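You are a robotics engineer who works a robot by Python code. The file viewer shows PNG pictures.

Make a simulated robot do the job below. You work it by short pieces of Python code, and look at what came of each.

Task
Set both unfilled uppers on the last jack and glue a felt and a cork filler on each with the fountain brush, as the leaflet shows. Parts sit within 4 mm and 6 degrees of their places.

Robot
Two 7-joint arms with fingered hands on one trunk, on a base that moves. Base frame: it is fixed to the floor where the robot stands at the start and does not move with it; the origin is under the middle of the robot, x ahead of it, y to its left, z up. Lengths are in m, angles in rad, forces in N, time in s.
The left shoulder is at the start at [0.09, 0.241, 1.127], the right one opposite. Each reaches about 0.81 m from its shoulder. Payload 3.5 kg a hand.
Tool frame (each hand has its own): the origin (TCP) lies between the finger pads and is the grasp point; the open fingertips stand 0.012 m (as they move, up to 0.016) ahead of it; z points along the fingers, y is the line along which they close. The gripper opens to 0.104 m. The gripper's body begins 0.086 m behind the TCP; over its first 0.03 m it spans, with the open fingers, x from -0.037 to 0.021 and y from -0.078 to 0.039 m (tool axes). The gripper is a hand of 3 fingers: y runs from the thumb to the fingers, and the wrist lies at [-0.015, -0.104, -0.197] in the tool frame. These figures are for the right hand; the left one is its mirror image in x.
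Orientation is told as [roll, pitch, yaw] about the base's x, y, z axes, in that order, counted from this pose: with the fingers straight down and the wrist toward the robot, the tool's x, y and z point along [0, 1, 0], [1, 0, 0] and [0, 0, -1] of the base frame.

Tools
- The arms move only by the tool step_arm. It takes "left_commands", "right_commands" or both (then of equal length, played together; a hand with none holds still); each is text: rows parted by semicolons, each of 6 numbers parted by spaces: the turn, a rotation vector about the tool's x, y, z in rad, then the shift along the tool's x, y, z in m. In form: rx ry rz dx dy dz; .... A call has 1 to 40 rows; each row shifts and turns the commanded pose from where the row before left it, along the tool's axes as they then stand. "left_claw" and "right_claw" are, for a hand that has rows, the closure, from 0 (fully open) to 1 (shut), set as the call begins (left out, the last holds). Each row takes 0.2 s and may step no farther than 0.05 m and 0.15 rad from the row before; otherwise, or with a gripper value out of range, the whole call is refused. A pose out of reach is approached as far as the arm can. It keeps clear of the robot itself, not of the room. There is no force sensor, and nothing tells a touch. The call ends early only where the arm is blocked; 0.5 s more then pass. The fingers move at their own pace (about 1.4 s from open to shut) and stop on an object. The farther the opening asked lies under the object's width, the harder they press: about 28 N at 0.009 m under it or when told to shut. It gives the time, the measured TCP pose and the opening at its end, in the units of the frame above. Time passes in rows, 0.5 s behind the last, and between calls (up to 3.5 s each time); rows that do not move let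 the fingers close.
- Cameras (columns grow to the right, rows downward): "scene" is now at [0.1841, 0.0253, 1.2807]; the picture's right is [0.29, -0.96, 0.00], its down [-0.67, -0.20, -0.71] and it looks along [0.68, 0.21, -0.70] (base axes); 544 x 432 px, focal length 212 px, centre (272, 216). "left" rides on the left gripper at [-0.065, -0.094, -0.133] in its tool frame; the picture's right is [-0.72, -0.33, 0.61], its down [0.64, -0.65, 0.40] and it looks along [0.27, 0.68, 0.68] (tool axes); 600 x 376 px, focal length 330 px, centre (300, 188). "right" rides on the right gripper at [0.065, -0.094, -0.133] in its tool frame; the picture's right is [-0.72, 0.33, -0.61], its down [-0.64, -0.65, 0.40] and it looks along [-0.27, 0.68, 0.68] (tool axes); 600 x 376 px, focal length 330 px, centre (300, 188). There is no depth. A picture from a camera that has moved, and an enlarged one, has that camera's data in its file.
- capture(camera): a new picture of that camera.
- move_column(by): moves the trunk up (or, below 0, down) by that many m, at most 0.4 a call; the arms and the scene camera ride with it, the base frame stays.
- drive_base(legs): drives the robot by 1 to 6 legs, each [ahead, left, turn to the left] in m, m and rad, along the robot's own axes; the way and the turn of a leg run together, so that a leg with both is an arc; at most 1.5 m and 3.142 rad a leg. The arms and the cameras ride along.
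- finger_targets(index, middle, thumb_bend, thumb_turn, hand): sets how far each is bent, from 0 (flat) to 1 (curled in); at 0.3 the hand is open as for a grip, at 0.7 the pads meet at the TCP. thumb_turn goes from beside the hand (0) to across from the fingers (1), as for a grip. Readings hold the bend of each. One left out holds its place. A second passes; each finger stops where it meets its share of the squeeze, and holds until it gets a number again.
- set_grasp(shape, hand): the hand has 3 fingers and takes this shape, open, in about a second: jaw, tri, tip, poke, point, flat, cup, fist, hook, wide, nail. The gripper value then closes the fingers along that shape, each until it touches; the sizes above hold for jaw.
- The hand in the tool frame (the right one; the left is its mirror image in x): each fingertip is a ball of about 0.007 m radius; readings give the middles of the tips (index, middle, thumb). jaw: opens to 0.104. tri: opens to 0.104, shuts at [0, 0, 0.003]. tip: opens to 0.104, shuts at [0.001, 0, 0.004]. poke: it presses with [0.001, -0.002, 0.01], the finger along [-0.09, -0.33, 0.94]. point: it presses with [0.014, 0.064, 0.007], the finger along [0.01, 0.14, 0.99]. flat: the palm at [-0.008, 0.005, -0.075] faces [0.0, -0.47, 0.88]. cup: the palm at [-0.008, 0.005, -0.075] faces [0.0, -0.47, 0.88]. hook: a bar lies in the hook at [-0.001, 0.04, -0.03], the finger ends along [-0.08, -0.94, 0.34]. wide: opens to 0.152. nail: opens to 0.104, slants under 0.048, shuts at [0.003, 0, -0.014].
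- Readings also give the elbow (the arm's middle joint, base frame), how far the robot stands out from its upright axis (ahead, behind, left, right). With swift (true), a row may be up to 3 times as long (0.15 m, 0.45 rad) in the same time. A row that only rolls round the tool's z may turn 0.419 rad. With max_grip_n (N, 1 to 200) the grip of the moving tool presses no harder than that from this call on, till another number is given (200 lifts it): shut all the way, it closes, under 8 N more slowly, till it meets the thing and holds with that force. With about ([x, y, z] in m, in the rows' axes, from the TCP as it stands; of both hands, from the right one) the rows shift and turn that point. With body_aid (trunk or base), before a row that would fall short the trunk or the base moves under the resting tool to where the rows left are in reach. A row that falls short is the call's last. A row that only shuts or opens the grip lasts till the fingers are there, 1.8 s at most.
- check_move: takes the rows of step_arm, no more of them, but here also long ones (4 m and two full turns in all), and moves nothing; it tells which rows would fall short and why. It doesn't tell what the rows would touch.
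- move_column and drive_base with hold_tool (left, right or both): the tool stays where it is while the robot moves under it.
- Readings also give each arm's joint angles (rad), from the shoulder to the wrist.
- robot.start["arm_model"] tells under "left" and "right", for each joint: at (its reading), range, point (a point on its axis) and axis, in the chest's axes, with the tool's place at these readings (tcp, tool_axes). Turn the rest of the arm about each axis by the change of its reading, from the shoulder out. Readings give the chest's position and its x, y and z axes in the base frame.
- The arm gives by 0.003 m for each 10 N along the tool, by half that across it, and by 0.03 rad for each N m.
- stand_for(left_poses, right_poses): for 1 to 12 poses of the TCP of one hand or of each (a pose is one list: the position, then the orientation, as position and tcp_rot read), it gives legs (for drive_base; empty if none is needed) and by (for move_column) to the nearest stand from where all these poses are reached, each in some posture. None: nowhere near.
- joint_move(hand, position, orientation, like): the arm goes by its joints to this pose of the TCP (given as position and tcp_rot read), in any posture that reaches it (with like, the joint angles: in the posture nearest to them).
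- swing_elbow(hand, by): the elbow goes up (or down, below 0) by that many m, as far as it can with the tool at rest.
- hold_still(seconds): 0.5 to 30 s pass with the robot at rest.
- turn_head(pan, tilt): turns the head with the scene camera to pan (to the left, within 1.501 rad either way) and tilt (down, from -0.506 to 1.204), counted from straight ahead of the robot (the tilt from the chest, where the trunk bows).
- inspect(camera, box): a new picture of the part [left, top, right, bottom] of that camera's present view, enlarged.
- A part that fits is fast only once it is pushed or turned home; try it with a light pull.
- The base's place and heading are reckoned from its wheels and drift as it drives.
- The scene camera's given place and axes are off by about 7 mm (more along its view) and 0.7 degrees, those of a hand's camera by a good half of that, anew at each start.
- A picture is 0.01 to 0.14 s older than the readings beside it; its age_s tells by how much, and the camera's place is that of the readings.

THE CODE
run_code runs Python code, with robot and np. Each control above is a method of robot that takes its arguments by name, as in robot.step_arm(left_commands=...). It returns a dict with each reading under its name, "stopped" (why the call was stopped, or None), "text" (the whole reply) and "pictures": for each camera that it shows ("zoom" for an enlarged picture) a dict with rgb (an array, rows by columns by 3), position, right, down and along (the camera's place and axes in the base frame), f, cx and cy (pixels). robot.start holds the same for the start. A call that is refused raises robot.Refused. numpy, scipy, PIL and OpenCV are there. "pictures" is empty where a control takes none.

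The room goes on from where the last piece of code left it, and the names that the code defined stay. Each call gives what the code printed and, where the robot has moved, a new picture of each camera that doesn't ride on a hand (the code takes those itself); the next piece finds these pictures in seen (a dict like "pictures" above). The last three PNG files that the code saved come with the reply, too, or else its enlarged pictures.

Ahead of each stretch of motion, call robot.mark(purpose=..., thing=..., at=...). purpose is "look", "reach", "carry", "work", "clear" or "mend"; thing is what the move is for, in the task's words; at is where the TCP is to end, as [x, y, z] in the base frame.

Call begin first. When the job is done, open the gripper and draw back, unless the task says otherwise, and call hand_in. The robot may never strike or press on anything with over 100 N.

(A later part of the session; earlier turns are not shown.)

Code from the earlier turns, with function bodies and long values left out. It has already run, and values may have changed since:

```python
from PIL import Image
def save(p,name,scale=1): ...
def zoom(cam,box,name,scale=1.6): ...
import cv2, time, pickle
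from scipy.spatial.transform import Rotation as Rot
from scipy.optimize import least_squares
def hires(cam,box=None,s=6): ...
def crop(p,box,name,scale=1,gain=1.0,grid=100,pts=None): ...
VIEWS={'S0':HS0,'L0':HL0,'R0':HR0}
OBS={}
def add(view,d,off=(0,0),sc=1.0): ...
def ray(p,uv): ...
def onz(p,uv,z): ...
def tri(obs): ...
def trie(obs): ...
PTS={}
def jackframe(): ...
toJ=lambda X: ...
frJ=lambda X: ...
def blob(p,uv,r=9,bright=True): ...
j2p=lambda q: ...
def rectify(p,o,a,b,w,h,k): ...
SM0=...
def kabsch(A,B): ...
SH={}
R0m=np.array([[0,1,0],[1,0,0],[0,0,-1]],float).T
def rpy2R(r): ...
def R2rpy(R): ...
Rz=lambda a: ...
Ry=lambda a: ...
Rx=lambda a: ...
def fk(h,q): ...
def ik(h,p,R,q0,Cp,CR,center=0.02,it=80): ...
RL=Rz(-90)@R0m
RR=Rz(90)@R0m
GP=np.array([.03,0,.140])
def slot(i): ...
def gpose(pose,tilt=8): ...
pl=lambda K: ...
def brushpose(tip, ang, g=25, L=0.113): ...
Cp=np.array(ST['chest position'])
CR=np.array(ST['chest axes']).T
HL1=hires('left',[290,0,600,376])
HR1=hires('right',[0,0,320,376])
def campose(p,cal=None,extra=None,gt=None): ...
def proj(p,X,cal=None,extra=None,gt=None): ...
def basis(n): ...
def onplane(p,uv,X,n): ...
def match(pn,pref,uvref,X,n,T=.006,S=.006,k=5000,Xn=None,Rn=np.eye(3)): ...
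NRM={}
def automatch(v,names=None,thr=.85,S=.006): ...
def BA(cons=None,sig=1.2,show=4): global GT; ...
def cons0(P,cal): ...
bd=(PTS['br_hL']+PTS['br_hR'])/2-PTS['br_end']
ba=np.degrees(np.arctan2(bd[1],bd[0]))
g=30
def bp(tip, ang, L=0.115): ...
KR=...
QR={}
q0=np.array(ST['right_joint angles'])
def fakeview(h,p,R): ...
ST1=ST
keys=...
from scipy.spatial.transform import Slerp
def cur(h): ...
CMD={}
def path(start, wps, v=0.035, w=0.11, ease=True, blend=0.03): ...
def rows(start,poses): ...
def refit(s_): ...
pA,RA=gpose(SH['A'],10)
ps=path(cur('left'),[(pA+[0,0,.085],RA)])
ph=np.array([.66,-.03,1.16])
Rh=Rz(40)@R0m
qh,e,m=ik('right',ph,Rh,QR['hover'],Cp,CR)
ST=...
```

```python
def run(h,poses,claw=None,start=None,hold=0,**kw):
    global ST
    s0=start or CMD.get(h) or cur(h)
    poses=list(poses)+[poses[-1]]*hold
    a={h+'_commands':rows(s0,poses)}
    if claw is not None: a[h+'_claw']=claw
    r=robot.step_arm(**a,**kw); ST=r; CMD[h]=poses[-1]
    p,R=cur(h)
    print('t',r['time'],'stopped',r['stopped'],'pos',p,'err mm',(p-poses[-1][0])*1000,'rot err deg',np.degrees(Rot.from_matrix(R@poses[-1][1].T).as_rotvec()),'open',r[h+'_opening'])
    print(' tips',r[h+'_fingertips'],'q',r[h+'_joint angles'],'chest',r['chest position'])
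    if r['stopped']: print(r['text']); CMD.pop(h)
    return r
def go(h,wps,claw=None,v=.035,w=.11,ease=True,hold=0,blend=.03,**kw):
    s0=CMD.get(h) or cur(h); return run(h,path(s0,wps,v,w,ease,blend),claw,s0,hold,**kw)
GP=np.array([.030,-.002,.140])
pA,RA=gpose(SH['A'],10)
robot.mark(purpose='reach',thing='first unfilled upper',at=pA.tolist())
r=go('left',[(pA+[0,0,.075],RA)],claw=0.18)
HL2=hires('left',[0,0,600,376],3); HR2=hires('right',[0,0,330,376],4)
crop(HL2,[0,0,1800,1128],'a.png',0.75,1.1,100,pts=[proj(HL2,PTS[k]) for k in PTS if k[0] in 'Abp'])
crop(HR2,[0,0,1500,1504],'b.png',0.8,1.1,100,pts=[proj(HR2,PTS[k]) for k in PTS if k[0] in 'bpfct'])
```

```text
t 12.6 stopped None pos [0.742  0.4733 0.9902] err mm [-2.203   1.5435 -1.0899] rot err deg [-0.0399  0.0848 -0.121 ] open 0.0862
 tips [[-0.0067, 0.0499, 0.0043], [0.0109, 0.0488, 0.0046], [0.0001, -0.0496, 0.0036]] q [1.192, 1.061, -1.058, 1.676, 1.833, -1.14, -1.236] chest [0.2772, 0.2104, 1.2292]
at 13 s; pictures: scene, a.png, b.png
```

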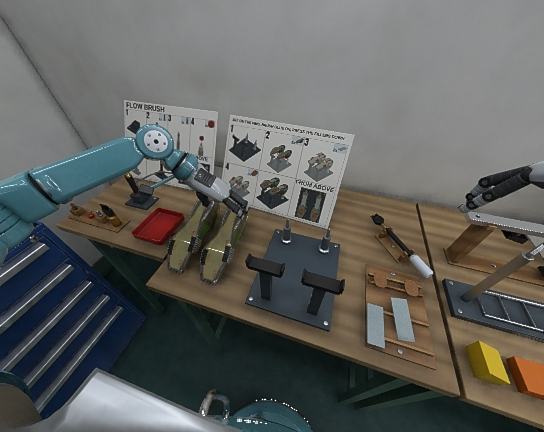

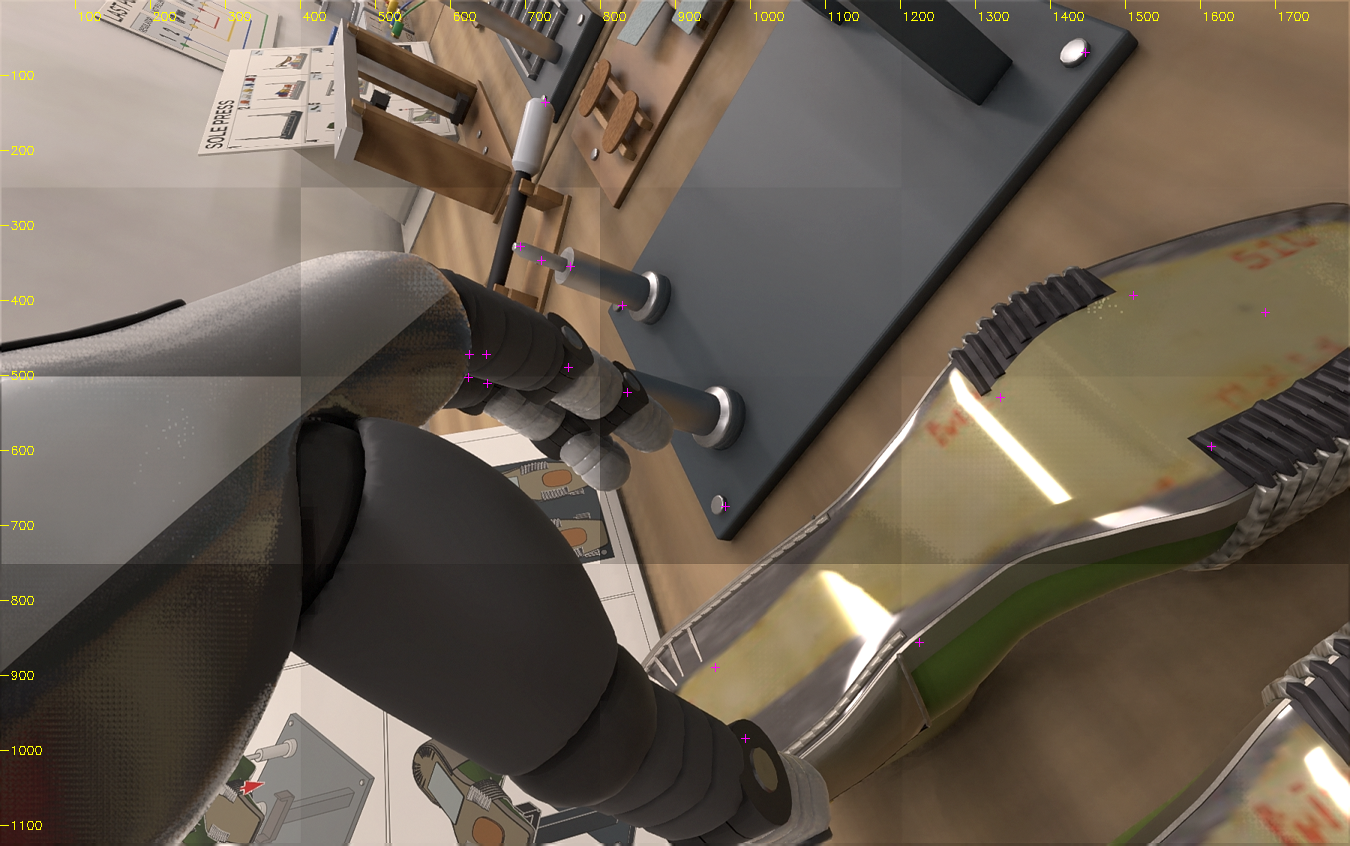

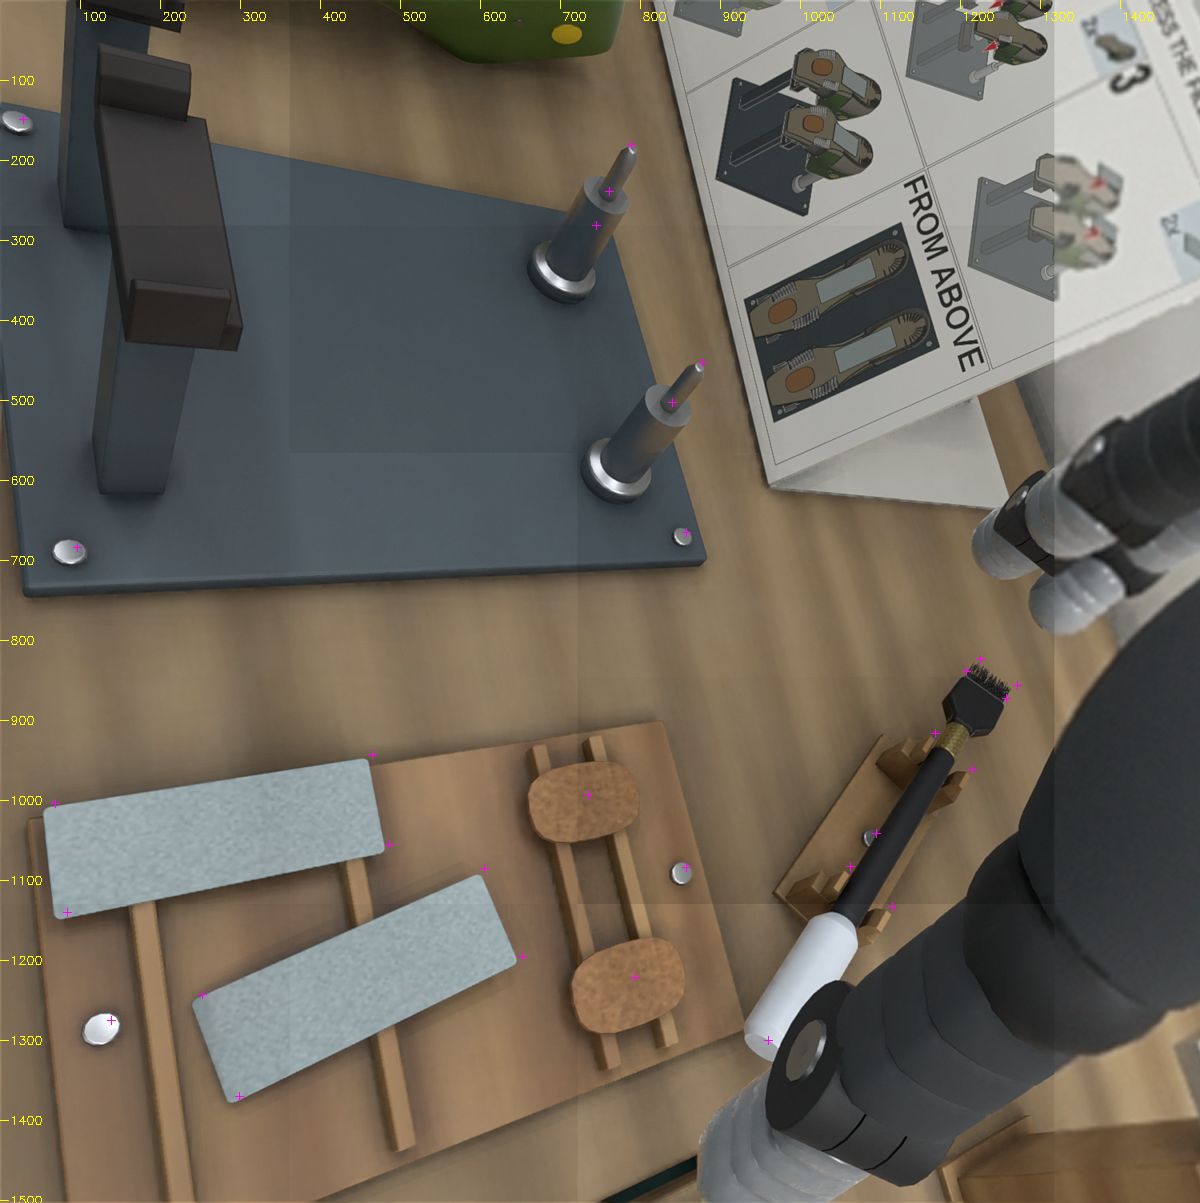

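```python
VIEWS.update(L2=HL2,R2=HR2)
add('L2',dict(bFL=(1074,50),bBL=(717,504),postR=(564,265),A_rT1=(987,394),A_rT2=(1116,292),A_lT1=(1188,438),A_dot=(1245,308),A_wL=(903,634),A_plR=(702,661),tB=(593,154),br_end=(540,101)),(0,0),.75)
add('R2',dict(br_end=(764,1044),postR=(668,405),postL=(605,194)),(0,0),.8)
automatch('R2',[k for k in NRM if k[:2] not in('A_','B_') and k not in('bBL',)],.86)
s=BA(cons0,show=3); Jc,JR,Ja=jackframe(); print(Jc,Ja)
for k in('bFL','bFR','bBR','bBL','postL','postR'): print(k,toJ(PTS[k])*1000)
for s_ in 'AB':
    ks,B=refit(s_); A=np.array([SM0[k] for k in ks])/1000; R,t=kabsch(A,B); SH[s_]=(R,t)
    print(s_,np.degrees(Rot.from_matrix(R).as_euler('xyz')),t,R@GP+t)
    for k,a,b in zip(ks,A,B): print('  ',k,R.T@(b-t)*1000,(R.T@(b-t)-a)*1000,list(OBS[s_+'_'+k]))
crop(HL2,[600,200,1800,1128],'a.png',1.1,1.1,100,pts=[proj(HL2,PTS[k]) for k in PTS if k[0] in 'Abp'])
```

```text
R2 ['bFR', 'bBR', 'tB', 'tF', 'f1BL', 'f1BR', 'f1FR', 'f1FL', 'f2BL', 'f2BR', 'f2FR', 'leaf', 'qBL', 'qFL', 'qFR', 'g3', 'g5', 'g6', 'g7', 'c2', 'k1', 'k2', 'k3', 'k6', 'k9', 'k10', 'k11', 'k18', 'k19', 'k20', 'k21', 'k22', 'k23', 'k30', 'k32', 'k33', 'k35', 'k36', 'k37', 'k39', 'k40', 'k42', 'k43', 'k44']
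{'scene': array([ 0.0008, -0.0011, -0.0028,  0.0019,  0.0044, -0.0026]), 'left': array([ 0.0004, -0.0015,  0.0018, -0.0001,  0.001 ,  0.0003]), 'right': array([-0.0002,  0.003 , -0.    ,  0.0025,  0.0028, -0.0021])} [-0.0017  0.0005 -0.0032]
S0 106 med 0.29 [ 0.1672 -0.171  -0.1632 -0.1526 -0.0564 -0.166 ] []
L0 92 med 0.34 [-0.4482 -0.0988  0.0462 -0.1132 -1.1789 -0.4276] []
R0 35 med 0.65 [-0.0822  0.3097 -0.1038 -0.6793 -0.0398  0.5667] []
S1 84 med 0.16 [-0.155   0.1546  0.1489  0.2076  0.1843  0.0905] [('A_lT1', 3.9)]
L1 54 med 0.18 [ 0.2214 -0.1809 -0.3486  0.0886  0.8582  0.2103] []
R1 48 med 0.16 [-0.0054  0.1463 -0.0397 -0.2062  0.0259 -0.4052] [('leaf', 5.8)]
L2 11 med 0.31 [0.2408 0.2207 0.3303 0.0168 0.4085 0.2404] []
R2 47 med 0.27 [ 0.0791 -0.3369  0.1429  1.1097  0.2671 -0.3489] [('g6', 3.5)]
sd [1.1169 1.4427 1.6458 1.4021 1.9393 1.7445 1.3729 0.8729 1.4974 1.803  1.1758 1.6491 1.2484 1.1467 1.6438 1.6291 1.7921 1.657 ]
[0.7023 0.2521 0.8641] -0.020477477433933394
bFL [-117.0968   93.0977    0.0029]
bFR [-117.0208  -92.8382    0.0127]
bBR [117.227  -93.1906   0.0495]
bBL [116.8905  92.931   -0.0652]
postL [89.9808 58.3116 61.9225]
postR [ 90.0458 -57.994   62.0058]
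A [ -0.5013 -26.5015  -1.3704] [0.7799 0.469  0.7779] [0.7442 0.469  0.9166]
   rT1 [-23.3079 -19.2852 173.0425] [-0.3079  0.5148 -0.3575] ['S0', 'L0', 'S1', 'L2']
   rT2 [-65.0171 -24.087  172.9726] [ 0.7329 -0.337   0.9726] ['S0', 'L0', 'S1', 'L2']
   lT1 [-46.6717  20.3124 176.439 ] [0.0783 0.0624 0.939 ] ['S0', 'L0', 'S1', 'L1', 'L2']
   lT2 [-87.8693  18.9087 168.8229] [ 0.6307  0.1587 -1.2771] ['S0', 'L0', 'S1']
   wL [ 29.5661  17.9404 159.2682] [ 0.3161 -0.5596 -0.7318] ['S0', 'L0', 'S1', 'L2']
   plL [ 84.5898  12.3648 148.7535] [-1.4102 -0.1352  1.7535] ['S0', 'L0']
   plR [ 85.9601 -11.9541 145.7013] [-0.0399  0.2959 -1.2987] ['S0', 'L0', 'S1', 'L1', 'L2']
B [ -2.1469 -26.198   -1.0022] [0.7815 0.5697 0.7772] [0.7467 0.5735 0.9161]
   rT1 [-23.2094 -19.5928 172.8376] [-0.2094  0.2072 -0.5624] ['S0', 'L0', 'S1', 'L1']
   rT2 [-65.4345 -24.1053 172.4251] [ 0.3155 -0.3553  0.4251] ['S0', 'L0', 'S1', 'L1']
   lT1 [-47.1157  20.5657 176.3898] [-0.3657  0.3157  0.8898] ['S0', 'L0', 'S1', 'L1']
   lT2 [-87.9046  18.978  169.3679] [ 0.5954  0.228  -0.7321] ['S0', 'L0', 'S1', 'L1']
   wR [ 29.2051 -22.9375 160.1322] [-0.0449 -0.6875  0.1322] ['S0', 'L0', 'S1']
   wL [ 29.3327  18.3307 159.8721] [ 0.0827 -0.1693 -0.1279] ['S0', 'L0', 'S1']
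   plL [ 85.6263  12.9613 146.9753] [-0.3737  0.4613 -0.0247] ['S0', 'L0']
at 13 s; pictures: a.png
```

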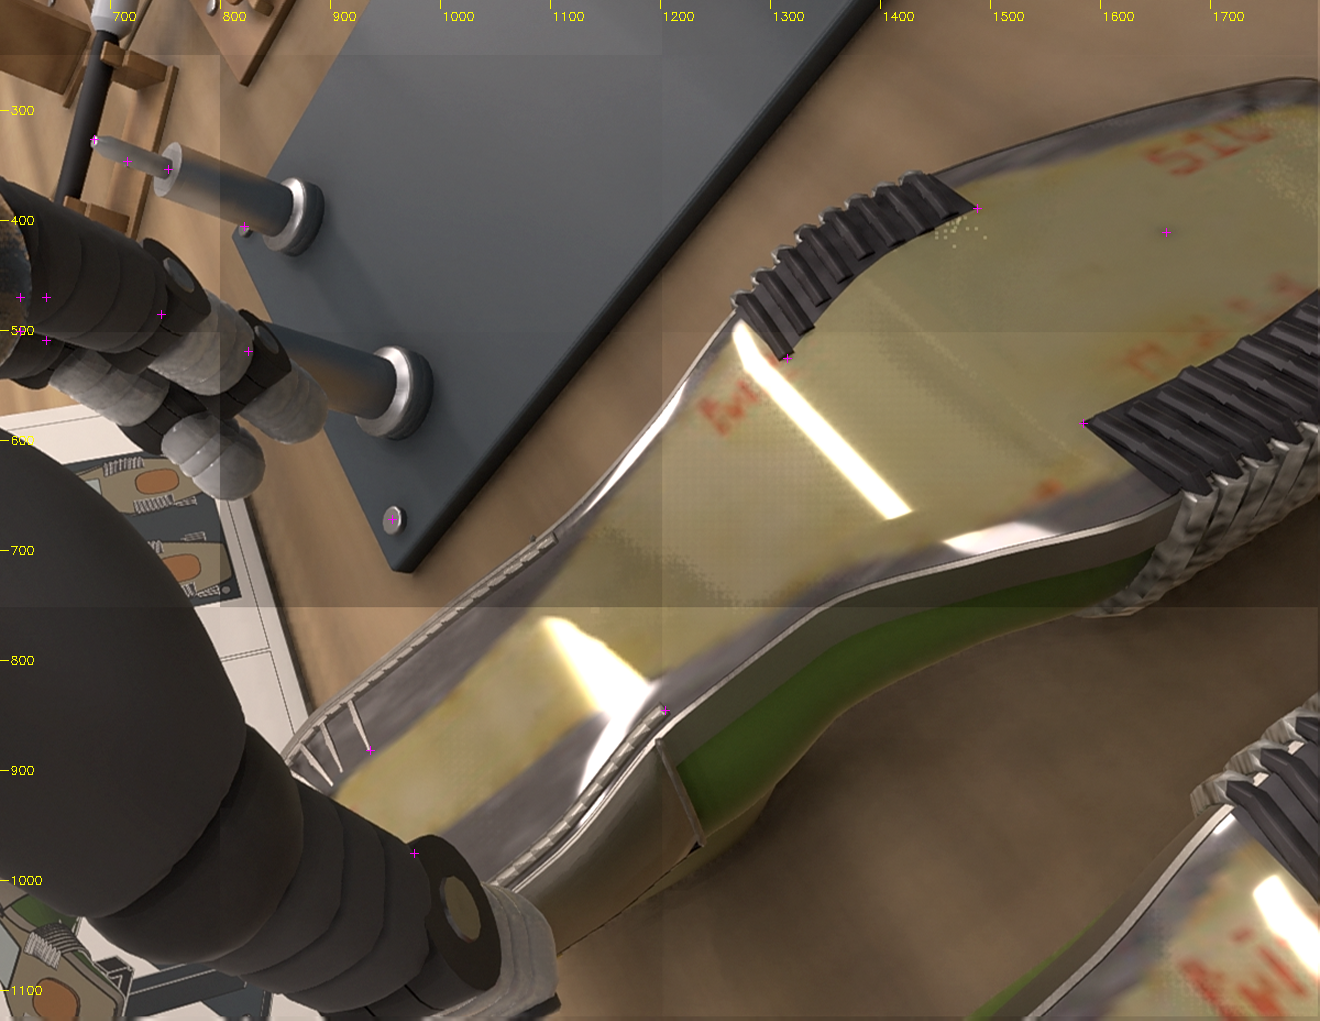

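```python
from scipy.interpolate import PchipInterpolator
zs=PchipInterpolator([-128,-88,-65,-46,-23,0,29,60,86,128],[158,168,172.5,174,171.8,166.5,158.5,150.5,146,144])
def ortho(p,pose,dz=0,x0=-135,x1=135,y0=-50,y1=50,k=4,zf=zs):
    R,t=pose; X,Y=np.meshgrid(x1-(np.arange(int((x1-x0)*k))+.5)/k,y1-(np.arange(int((y1-y0)*k))+.5)/k,indexing='ij')
    W=np.stack([X,Y,zf(np.clip(X,-128,128))+dz],-1)/1000@R.T+t
    uv=proj(p,W)-.5; return cv2.remap(p['rgb'],uv[...,0].astype(np.float32),uv[...,1].astype(np.float32),cv2.INTER_CUBIC)
def level(pose):
    R,t=pose; e=Rot.from_matrix(R).as_euler('xyz'); R2=Rot.from_euler('xyz',[0,e[1],e[2]]).as_matrix(); c=np.array([0,0,.165]); return R2,t+R@c-R2@c
SL={s_:level(SH[s_]) for s_ in 'AB'}
ims=[ortho(VIEWS[v],SL['A']) for v in('S0','S1','L0','L1')]
Image.fromarray(np.clip(np.hstack(ims)*1.4,0,255).astype(np.uint8)).save('a.png')
def zmatch(pose,x,y,v1,v2,h=7):
    g=lambda I:cv2.GaussianBlur(np.log(I.astype(np.float32)+15),(0,0),1.5)
    dzs=np.arange(-4,4.01,.25); sc=[]
    for dz in dzs:
        a,b=[g(ortho(VIEWS[v],pose,dz,x-h,x+h,y-h,y+h)) for v in(v1,v2)]; a=a-a.mean((0,1));b=b-b.mean((0,1)); sc.append((a*b).sum()/np.sqrt((a*a).sum()*(b*b).sum()))
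    return dzs[np.argmax(sc)],round(float(max(sc)),2)
for s_ in 'AB':
    for x,yl,yr in[(-115,15,-15),(-102,18,-19),(-92,20,-21),(45,10,-10),(60,9,-9),(75,9,-9),(95,10,-10)]:
        print(s_,x,[(zmatch(SL[s_],x,yl,a,b),zmatch(SL[s_],x,yr,a,b)) for a,b in(('S1','L1'),('S0','L0'))])
```

```text
A -115 [((np.float64(-2.0), 0.87), (np.float64(2.5), 0.0)), ((np.float64(-0.75), 0.97), (np.float64(-0.75), 0.99))]
A -102 [((np.float64(0.0), 0.97), (np.float64(2.5), 0.0)), ((np.float64(0.25), 0.97), (np.float64(0.25), 0.99))]
A -92 [((np.float64(0.25), 0.79), (np.float64(-4.0), 0.26)), ((np.float64(0.75), 0.99), (np.float64(0.5), 1.0))]
A 45 [((np.float64(1.5), 1.0), (np.float64(1.5), 1.0)), ((np.float64(1.5), 0.97), (np.float64(2.0), 0.92))]
A 60 [((np.float64(1.5), 1.0), (np.float64(1.5), 1.0)), ((np.float64(1.5), 1.0), (np.float64(1.5), 1.0))]
A 75 [((np.float64(0.75), 0.97), (np.float64(0.75), 0.96)), ((np.float64(0.5), 0.9), (np.float64(0.75), 0.99))]
A 95 [((np.float64(-0.75), 0.99), (np.float64(-0.75), 0.94)), ((np.float64(-0.75), 0.98), (np.float64(-0.75), 0.95))]
B -115 [((np.float64(-1.5), 0.98), (np.float64(1.75), 0.82)), ((np.float64(-1.25), 0.99), (np.float64(-0.75), 0.98))]
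B -102 [((np.float64(0.0), 0.98), (np.float64(0.0), 0.94)), ((np.float64(0.0), 1.0), (np.float64(0.25), 0.98))]
B -92 [((np.float64(0.0), 0.85), (np.float64(1.0), 0.74)), ((np.float64(0.75), 1.0), (np.float64(0.5), 0.99))]
B 45 [((np.float64(2.25), 0.99), (np.float64(2.25), 0.95)), ((np.float64(2.0), 0.99), (np.float64(2.25), 1.0))]
B 60 [((np.float64(2.25), 0.99), (np.float64(2.25), 1.0)), ((np.float64(2.0), 1.0), (np.float64(0.5), 0.72))]
B 75 [((np.float64(1.5), 0.99), (np.float64(1.5), 0.99)), ((np.float64(1.5), 0.81), (np.float64(-3.25), 0.4))]
B 95 [((np.float64(0.0), 0.98), (np.float64(0.25), 0.91)), ((np.float64(-1.75), 0.37), (np.float64(-3.75), 0.42))]
at 13 s; pictures: a.png
```

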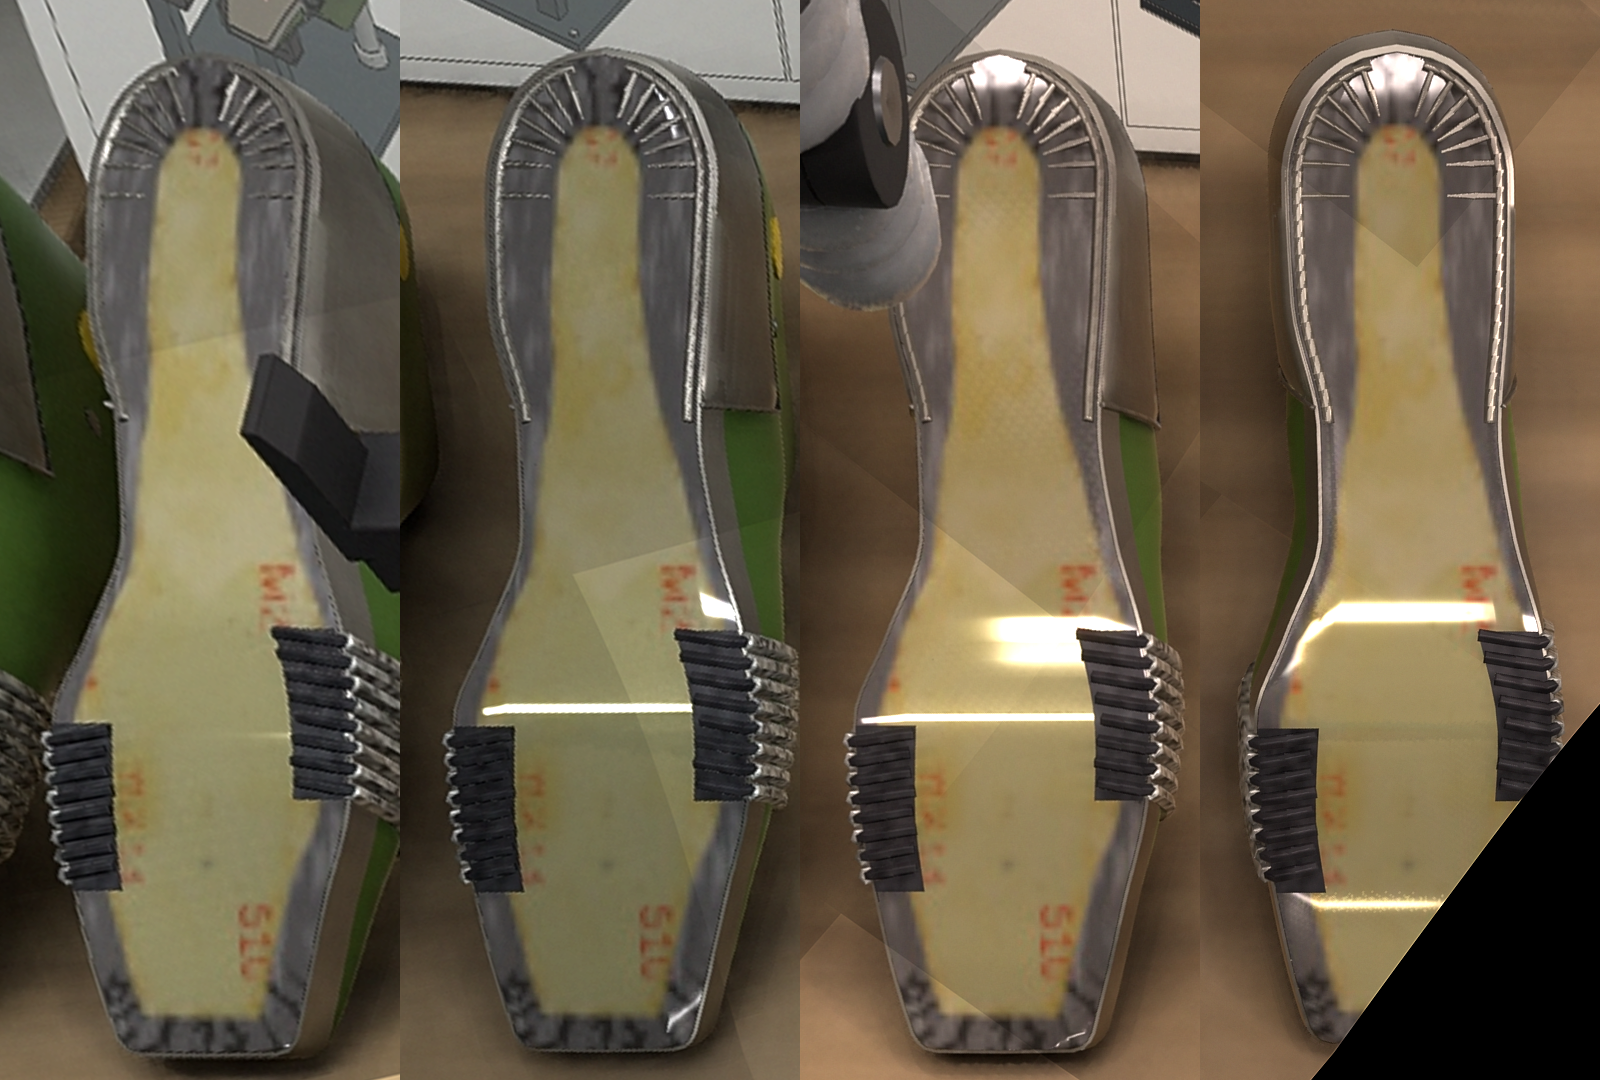

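```python
def go(h,wps,claw=None,v=.035,w=.11,ease=True,hold=0,blend=.03,rel=False,**kw):
    s0=CMD[h] if rel else cur(h); return run(h,path(s0,wps,v,w,ease,blend),claw,s0,hold,**kw)
def grip(h,claw,n=1,**kw):
    global ST
    r=robot.step_arm(**{h+'_commands':'; '.join(['0 0 0 0 0 0']*n),h+'_claw':claw},**kw); ST=r
    print('t',r['time'],r['stopped'],'pos',r[h+'_position'],r[h+'_tcp_rot'],'open',r[h+'_opening'],'tips',r[h+'_fingertips'],r[h+'_bend']); return r
pA,RA=gpose(SL['A'],10); print(pA)
robot.mark(purpose='reach',thing='first unfilled upper',at=pA.tolist())
r=go('left',[(pA,RA)],v=.03)
L=robot.capture(camera='left')['pictures']['left']; save(L,'a.png',2)
if not r['stopped'] and np.linalg.norm(cur('left')[0]-pA)<.003:
    r=grip('left',1.0)
L=robot.capture(camera='left')['pictures']['left']; save(L,'b.png',2)
z=zoom('scene',[150,170,290,290],'c.png',2)
```

```text
[0.7442 0.4693 0.9166]
t 13.7 stopped None pos [0.7439 0.4688 0.917 ] err mm [-0.33   -0.4551  0.3876] rot err deg [0.2915 0.2231 0.2134] open 0.0862
 tips [[-0.0067, 0.0499, 0.0043], [0.0109, 0.0488, 0.0046], [0.0001, -0.0496, 0.0036]] q [1.101, 1.021, -1.14, 1.618, 1.782, -1.0, -1.312] chest [0.2764, 0.2099, 1.2284]
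t 16.1 None pos [0.7438, 0.469, 0.9168] [0.286, 0.007, -1.591] open 0.0463 tips [[-0.0063, 0.0308, 0.0041], [0.011, 0.0322, 0.0042], [-0.0004, -0.0334, 0.003]] [0.51, 0.51, 0.52, 1.0]
at 16 s; pictures: scene, a.png, b.png, c.png
```

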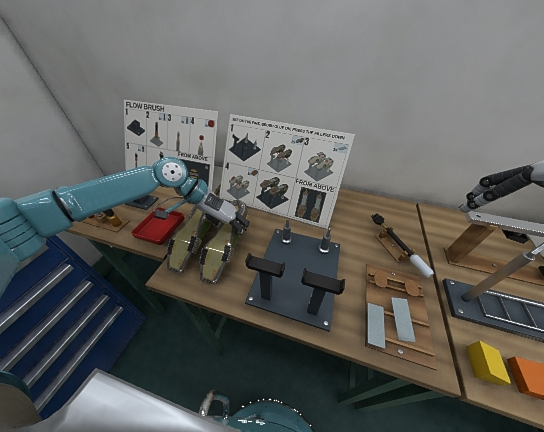

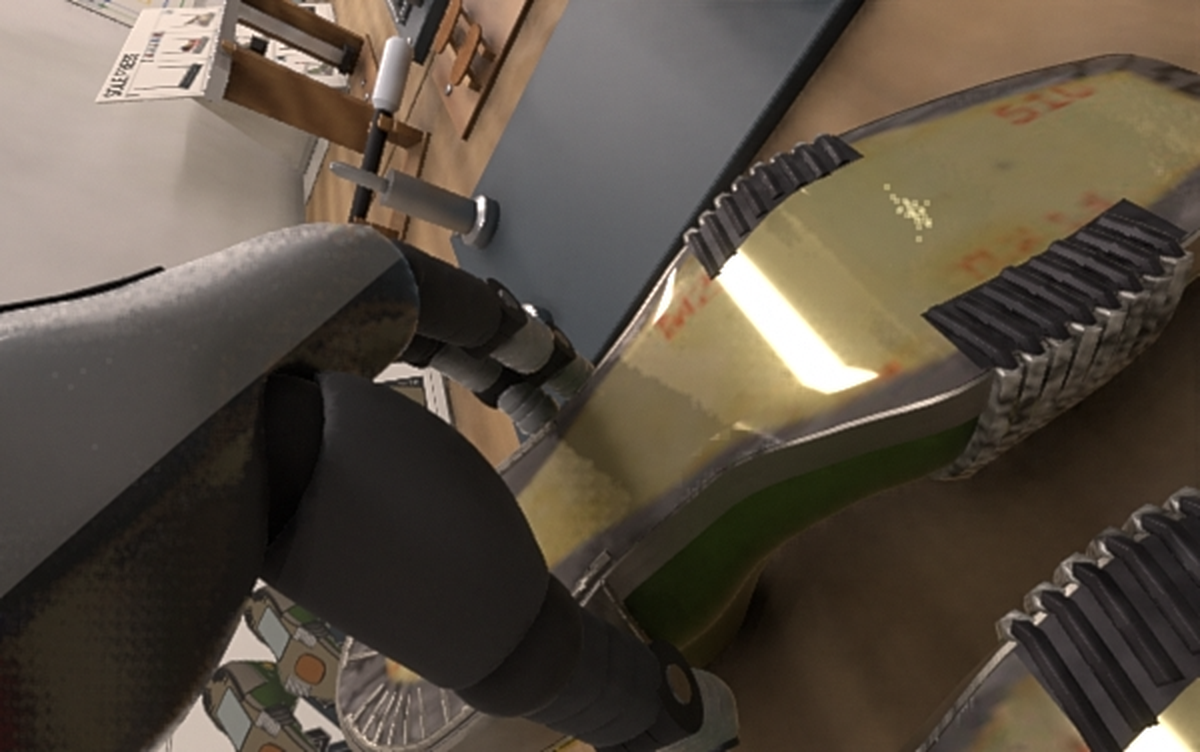

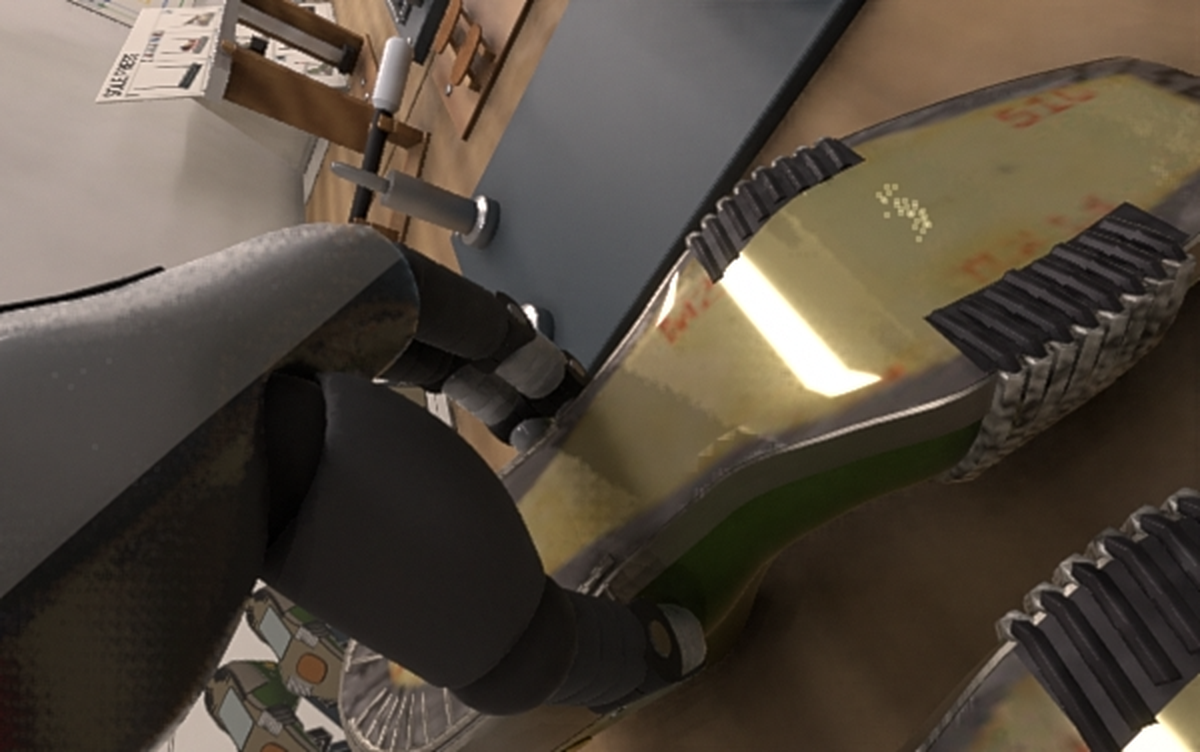

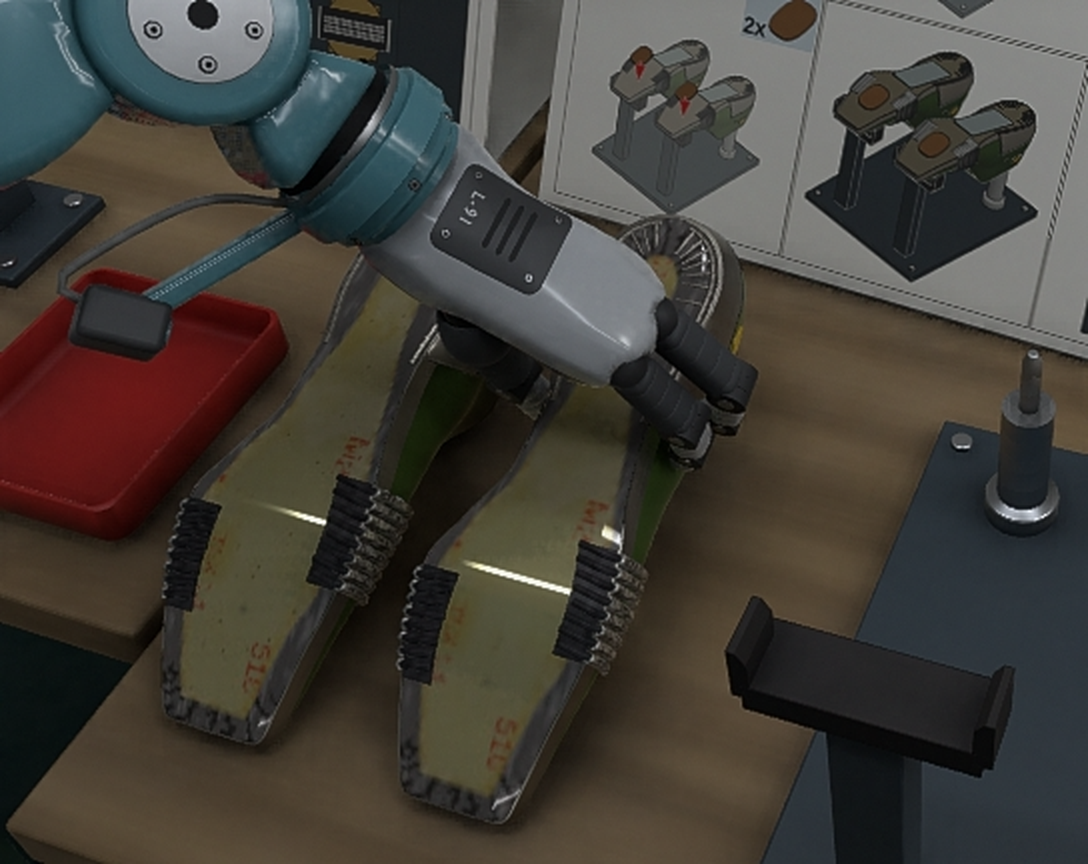

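```python
def slot(i): return JR,frJ([0,.058*i,0])
# shoe frame here: x as in jack frame, y from the shoe's centre line
p0,R0_=cur('left'); Rs,ts=SL['A']; INH=(R0_.T@Rs,R0_.T@(ts-p0))
def tool_for(pose,inh): R=pose[0]@inh[0].T; return pose[1]-R@inh[1],R
pT,RT=tool_for(slot(-1),INH); print(pT)
HLg=hires('left',[150,0,600,376],3)
robot.mark(purpose='carry',thing='first unfilled upper',at=pT.tolist())
Rm=Slerp([0,1],Rot.from_matrix([R0_,RT]))(.15).as_matrix()
r=go('left',[(p0+[0,0,.045],Rm),(np.array([pT[0],p0[1]-.01,pT[2]+.06]),RT)],v=.025,w=.08)
L=robot.capture(camera='left')['pictures']['left']; save(L,'b.png',2)
z=zoom('scene',[120,130,290,290],'c.png',2)
```

```text
[0.7308 0.1912 1.0045]
t 18.2 stopped None pos [0.7339 0.4595 1.0636] err mm [ 3.1195  0.5    -0.8916] rot err deg [-0.2326 -0.3705 -0.1126] open 0.0437
 tips [[-0.0064, 0.03, 0.0042], [0.0095, 0.0325, 0.0041], [0.0013, -0.0338, 0.003]] q [1.482, 0.794, -1.119, 1.272, 1.995, -1.663, -1.005] chest [0.2767, 0.2094, 1.2288]
at 18 s; pictures: scene, b.png, c.png
```

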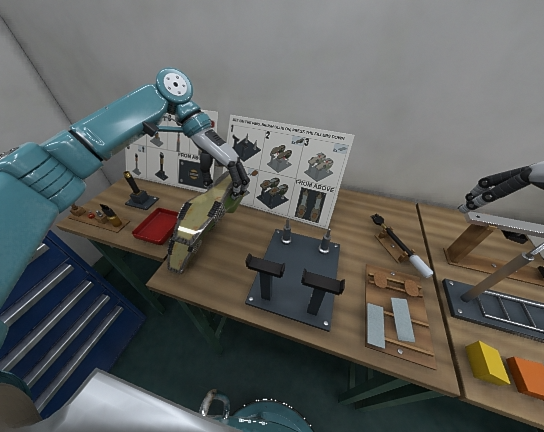

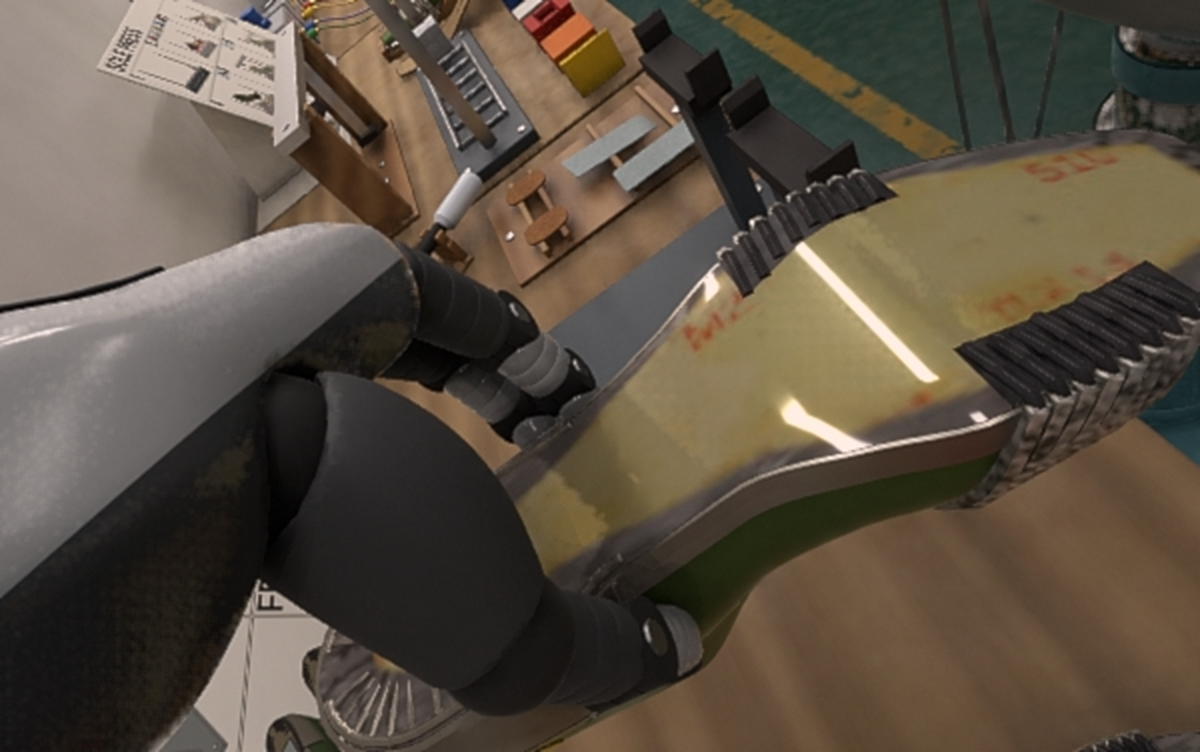

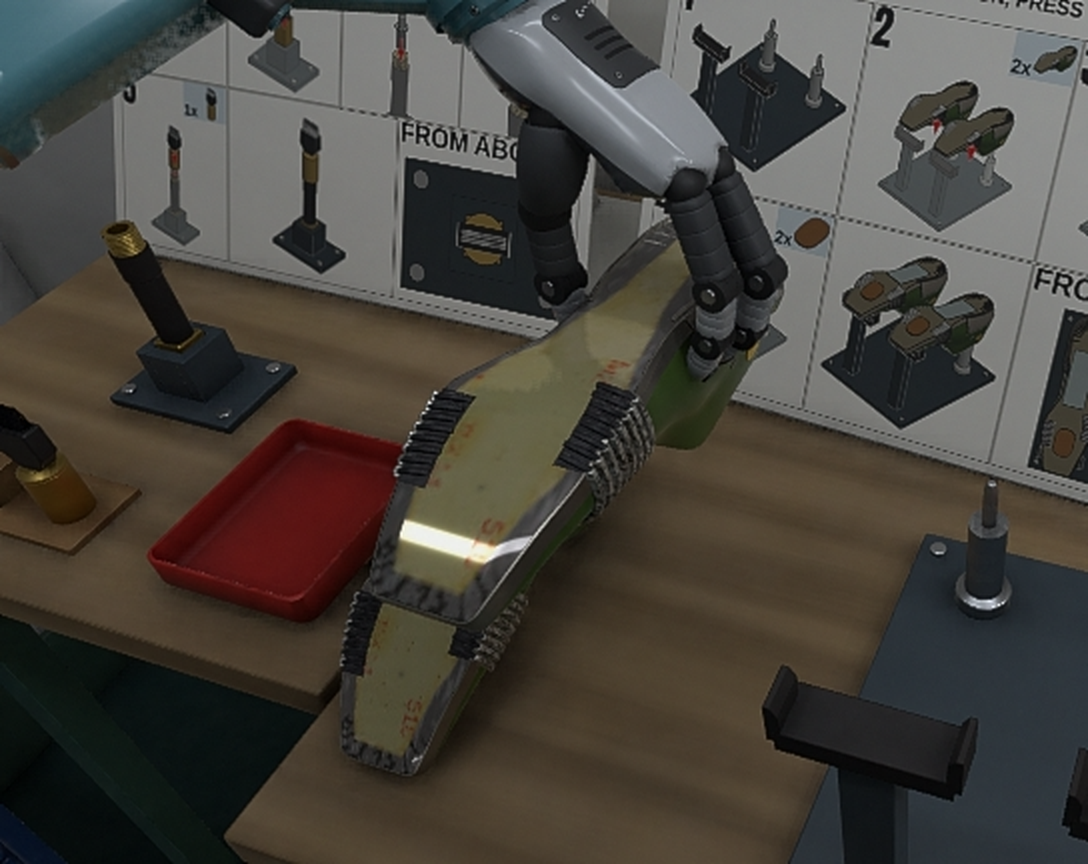

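```python
zs=PchipInterpolator([-128,-115,-102,-92,-81,-65,-46,-23,0,29,45,60,75,95,110,128],[157.5,160.6,164.9,167.6,170,172.8,174.5,172.5,167,159.3,155.7,152,148.3,144.7,143,141.5])
def locz(s_):
    o=[]
    for x,ys in[(-122,(10,-10)),(-112,(15,-15)),(-100,(18,-16)),(-90,(-12,-20)),(-78,(17,-25)),(-62,(17,)),(-35,(28,)),(-20,(24,-17)),(-10,(20,-17)),(0,(17,-20)),(15,(15,-17)),(30,(13,-14)),(45,(10,-10)),(60,(9,-9)),(75,(9,-9)),(95,(10,-10)),(104,(0,))]:
        v=[zmatch(SL[s_],x,y,a,b,5) for y in ys for a,b in(('S1','L1'),('S0','L0'),('S1','L0'))]
        v=[d for d,c in v if c>.96]; o.append((x,float(zs(x)+np.median(v)) if v else np.nan))
    return np.array(o)
za=locz('A'); zb=locz('B'); print(np.c_[za,zb[:,1]])
ok=~np.isnan(za[:,1]); zs=PchipInterpolator(np.r_[-129,za[ok,0],128],np.r_[za[ok,1][0]-2,za[ok,1],za[ok,1][-1]-3])
MOD={}
for s_ in 'AB':
    R,t=SL[s_]; MOD[s_]={k[2:]:R.T@(PTS[k]-t) for k in PTS if k.startswith(s_+'_') and k[2:4]!='pl'}
    for i,(x,y) in enumerate([(-118,13),(-118,-13),(-94,-13),(-104,-13),(-10,-17),(-66,17),(-80,17),(-36,27),(104,0),(94,13),(94,-13),(104,11),(104,-11),(86,15),(86,-15),(29.75,-22)]):
        MOD[s_]['t%d'%i]=np.array([x,y,zs(x)])/1000
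    print(s_,{k:(v*1000).round(1).tolist() for k,v in MOD[s_].items() if k[0]!='t'})
def nrm(x): d=float(zs.derivative()(np.clip(x*1000,-120,110))); return np.array([-d,0,1])/np.hypot(d,1)
def fitpose(pose,obs,prior=(.02,.2)):
    R0,t0=pose; c=np.array([.0,0,.16])
    def mk(x): R=Rot.from_rotvec(x[3:]).as_matrix()@R0; return R,t0+R0@c+x[:3]-R@c
    def res(x):
        R,t=mk(x); r=[x[:3]/prior[0],x[3:]/prior[1]]
        for p,M,uv in obs:
            X=R@M+t; dist=np.linalg.norm(X-p['position']); r.append((proj(p,X)-uv)*dist/p['f']/(.0002+.0004*dist))
        return np.concatenate(r)
    s=least_squares(res,np.zeros(6),loss='soft_l1'); e=np.linalg.norm(s.fun[6:].reshape(-1,2),axis=1)
    return mk(s.x),e,np.sqrt(np.diag(np.linalg.inv(s.jac.T@s.jac)))
def track(s_,pose,views,S=(.009,.003,.0015),thr=.85,verbose=True,extra=[]):
    Rr,tr=SL[s_]
    for Sx in S:
        obs=[];nm=[]; R,t=pose
        for p in views:
            for k,M in MOD[s_].items():
                best=(None,0)
                for w in('L1','L0','S1')+(('L2',) if s_=='A' else ()):
                    uvr=proj(VIEWS[w],Rr@M+tr); H,W=VIEWS[w]['rgb'].shape[:2]
                    if not(30<uvr[0]<W-30 and 30<uvr[1]<H-30): continue
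                    m=match(p,VIEWS[w],uvr,Rr@M+tr,Rr@nrm(M[0]),T=.006,S=Sx,Xn=R@M+t,Rn=R@Rr.T)
                    if m[1]>best[1]: best=m
                if best[1]>thr: obs.append((p,M,np.array(best[0]))); nm.append(p['cam'][0]+k)
        pose,e,sd=fitpose(pose,obs+extra)
        if Sx==S[-1]:
            keep=[o for o,x in zip(obs,e) if x<2.5]; pose,e2,sd=fitpose(pose,keep+extra)
    if verbose: print({n_:round(float(x),1) for n_,x in zip(nm,e)},'sd',sd*1000)
    return pose
def report(pose,i):
    R,t=pose; Rj=JR.T@R; f=lambda M:(toJ(R@np.array(M)+t)-np.array(M)-[0,.058*i,0])*1000
    print('euler deg',np.degrees(Rot.from_matrix(Rj).as_euler('xyz')),'hole',f([.09,0,.062]),'heel',f([.09,0,.145]),'toe',f([-.1,0,.165]))
def held(h='left'): p,R=cur(h); return R@INH[0],p+R@INH[1]
HL3=hires('left',[150,0,600,376],3); HS3=hires('scene',[160,170,260,270],6)
PA=track('A',held(),[HL3,HS3],S=(.012,.009,.003,.0015)); report(held(),-1); report(PA,-1)
def ov(p,pose,s_): return [proj(p,pose[0]@M+pose[1]) for M in MOD[s_].values()]
crop(HL3,[400,0,1800,1128],'a.png',.9,1.1,100,pts=ov(HL3,PA,'A')); crop(HS3,[960,1020,1560,1620],'b.png',1.8,1.3,100,pts=ov(HS3,PA,'A'))
```

```text
[[-122.      157.4178  157.2928]
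 [-112.      161.0156  161.0156]
 [-100.      165.7323  165.9823]
 [ -90.      168.6996  168.8246]
 [ -78.      171.341   171.216 ]
 [ -62.      174.168   174.418 ]
 [ -35.      173.1652  173.1652]
 [ -20.      172.2898  173.6648]
 [ -10.      170.2039  170.4539]
 [   0.      167.125   167.75  ]
 [  15.      162.4782  163.7282]
 [  30.      160.186   160.811 ]
 [  45.      157.2     157.95  ]
 [  60.      153.5     154.25  ]
 [  75.      149.05    149.8   ]
 [  95.      143.825   144.7   ]
 [ 104.      142.1087       nan]]
A {'rT1': [-23.3, -19.2, 173.2], 'rT2': [-65.0, -24.0, 173.2], 'lT1': [-46.7, 20.4, 176.3], 'lT2': [-87.9, 18.9, 168.7], 'dot': [-81.3, -2.2, 170.2], 'wL': [29.6, 17.9, 159.1]}
B {'rT1': [-23.2, -19.3, 173.6], 'rT2': [-65.4, -23.8, 173.3], 'lT1': [-47.1, 21.0, 175.6], 'lT2': [-87.9, 19.1, 168.7], 'dot': [-81.4, -1.1, 169.4], 'wR': [29.2, -23.1, 161.0], 'wL': [29.3, 18.1, 159.2]}
{'lrT1': 1.9, 'lrT2': 0.5, 'llT1': 1.2, 'llT2': 2.8, 'ldot': 0.5, 'lt2': 0.8, 'lt3': 1.8, 'lt4': 0.9, 'lt5': 1.1, 'lt6': 1.1, 'slT1': 4.9, 'st5': 5.1, 'st13': 2.0} sd [0.1793 0.3177 0.3755 7.462  3.4802 2.9414]
euler deg [-0.2246 -0.3754 -0.1119] hole [ -1.858  267.8342  59.4968] heel [ -2.4012 268.1606  59.4944] toe [ -2.5276 268.6102  58.249 ]
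euler deg [ 0.5703 -6.6648 -1.7922] hole [  5.9207 267.6081  65.8145] heel [ -3.733  267.0837  65.2495] toe [ -4.6828 272.8593  43.0618]
at 18 s; pictures: a.png, b.png
```

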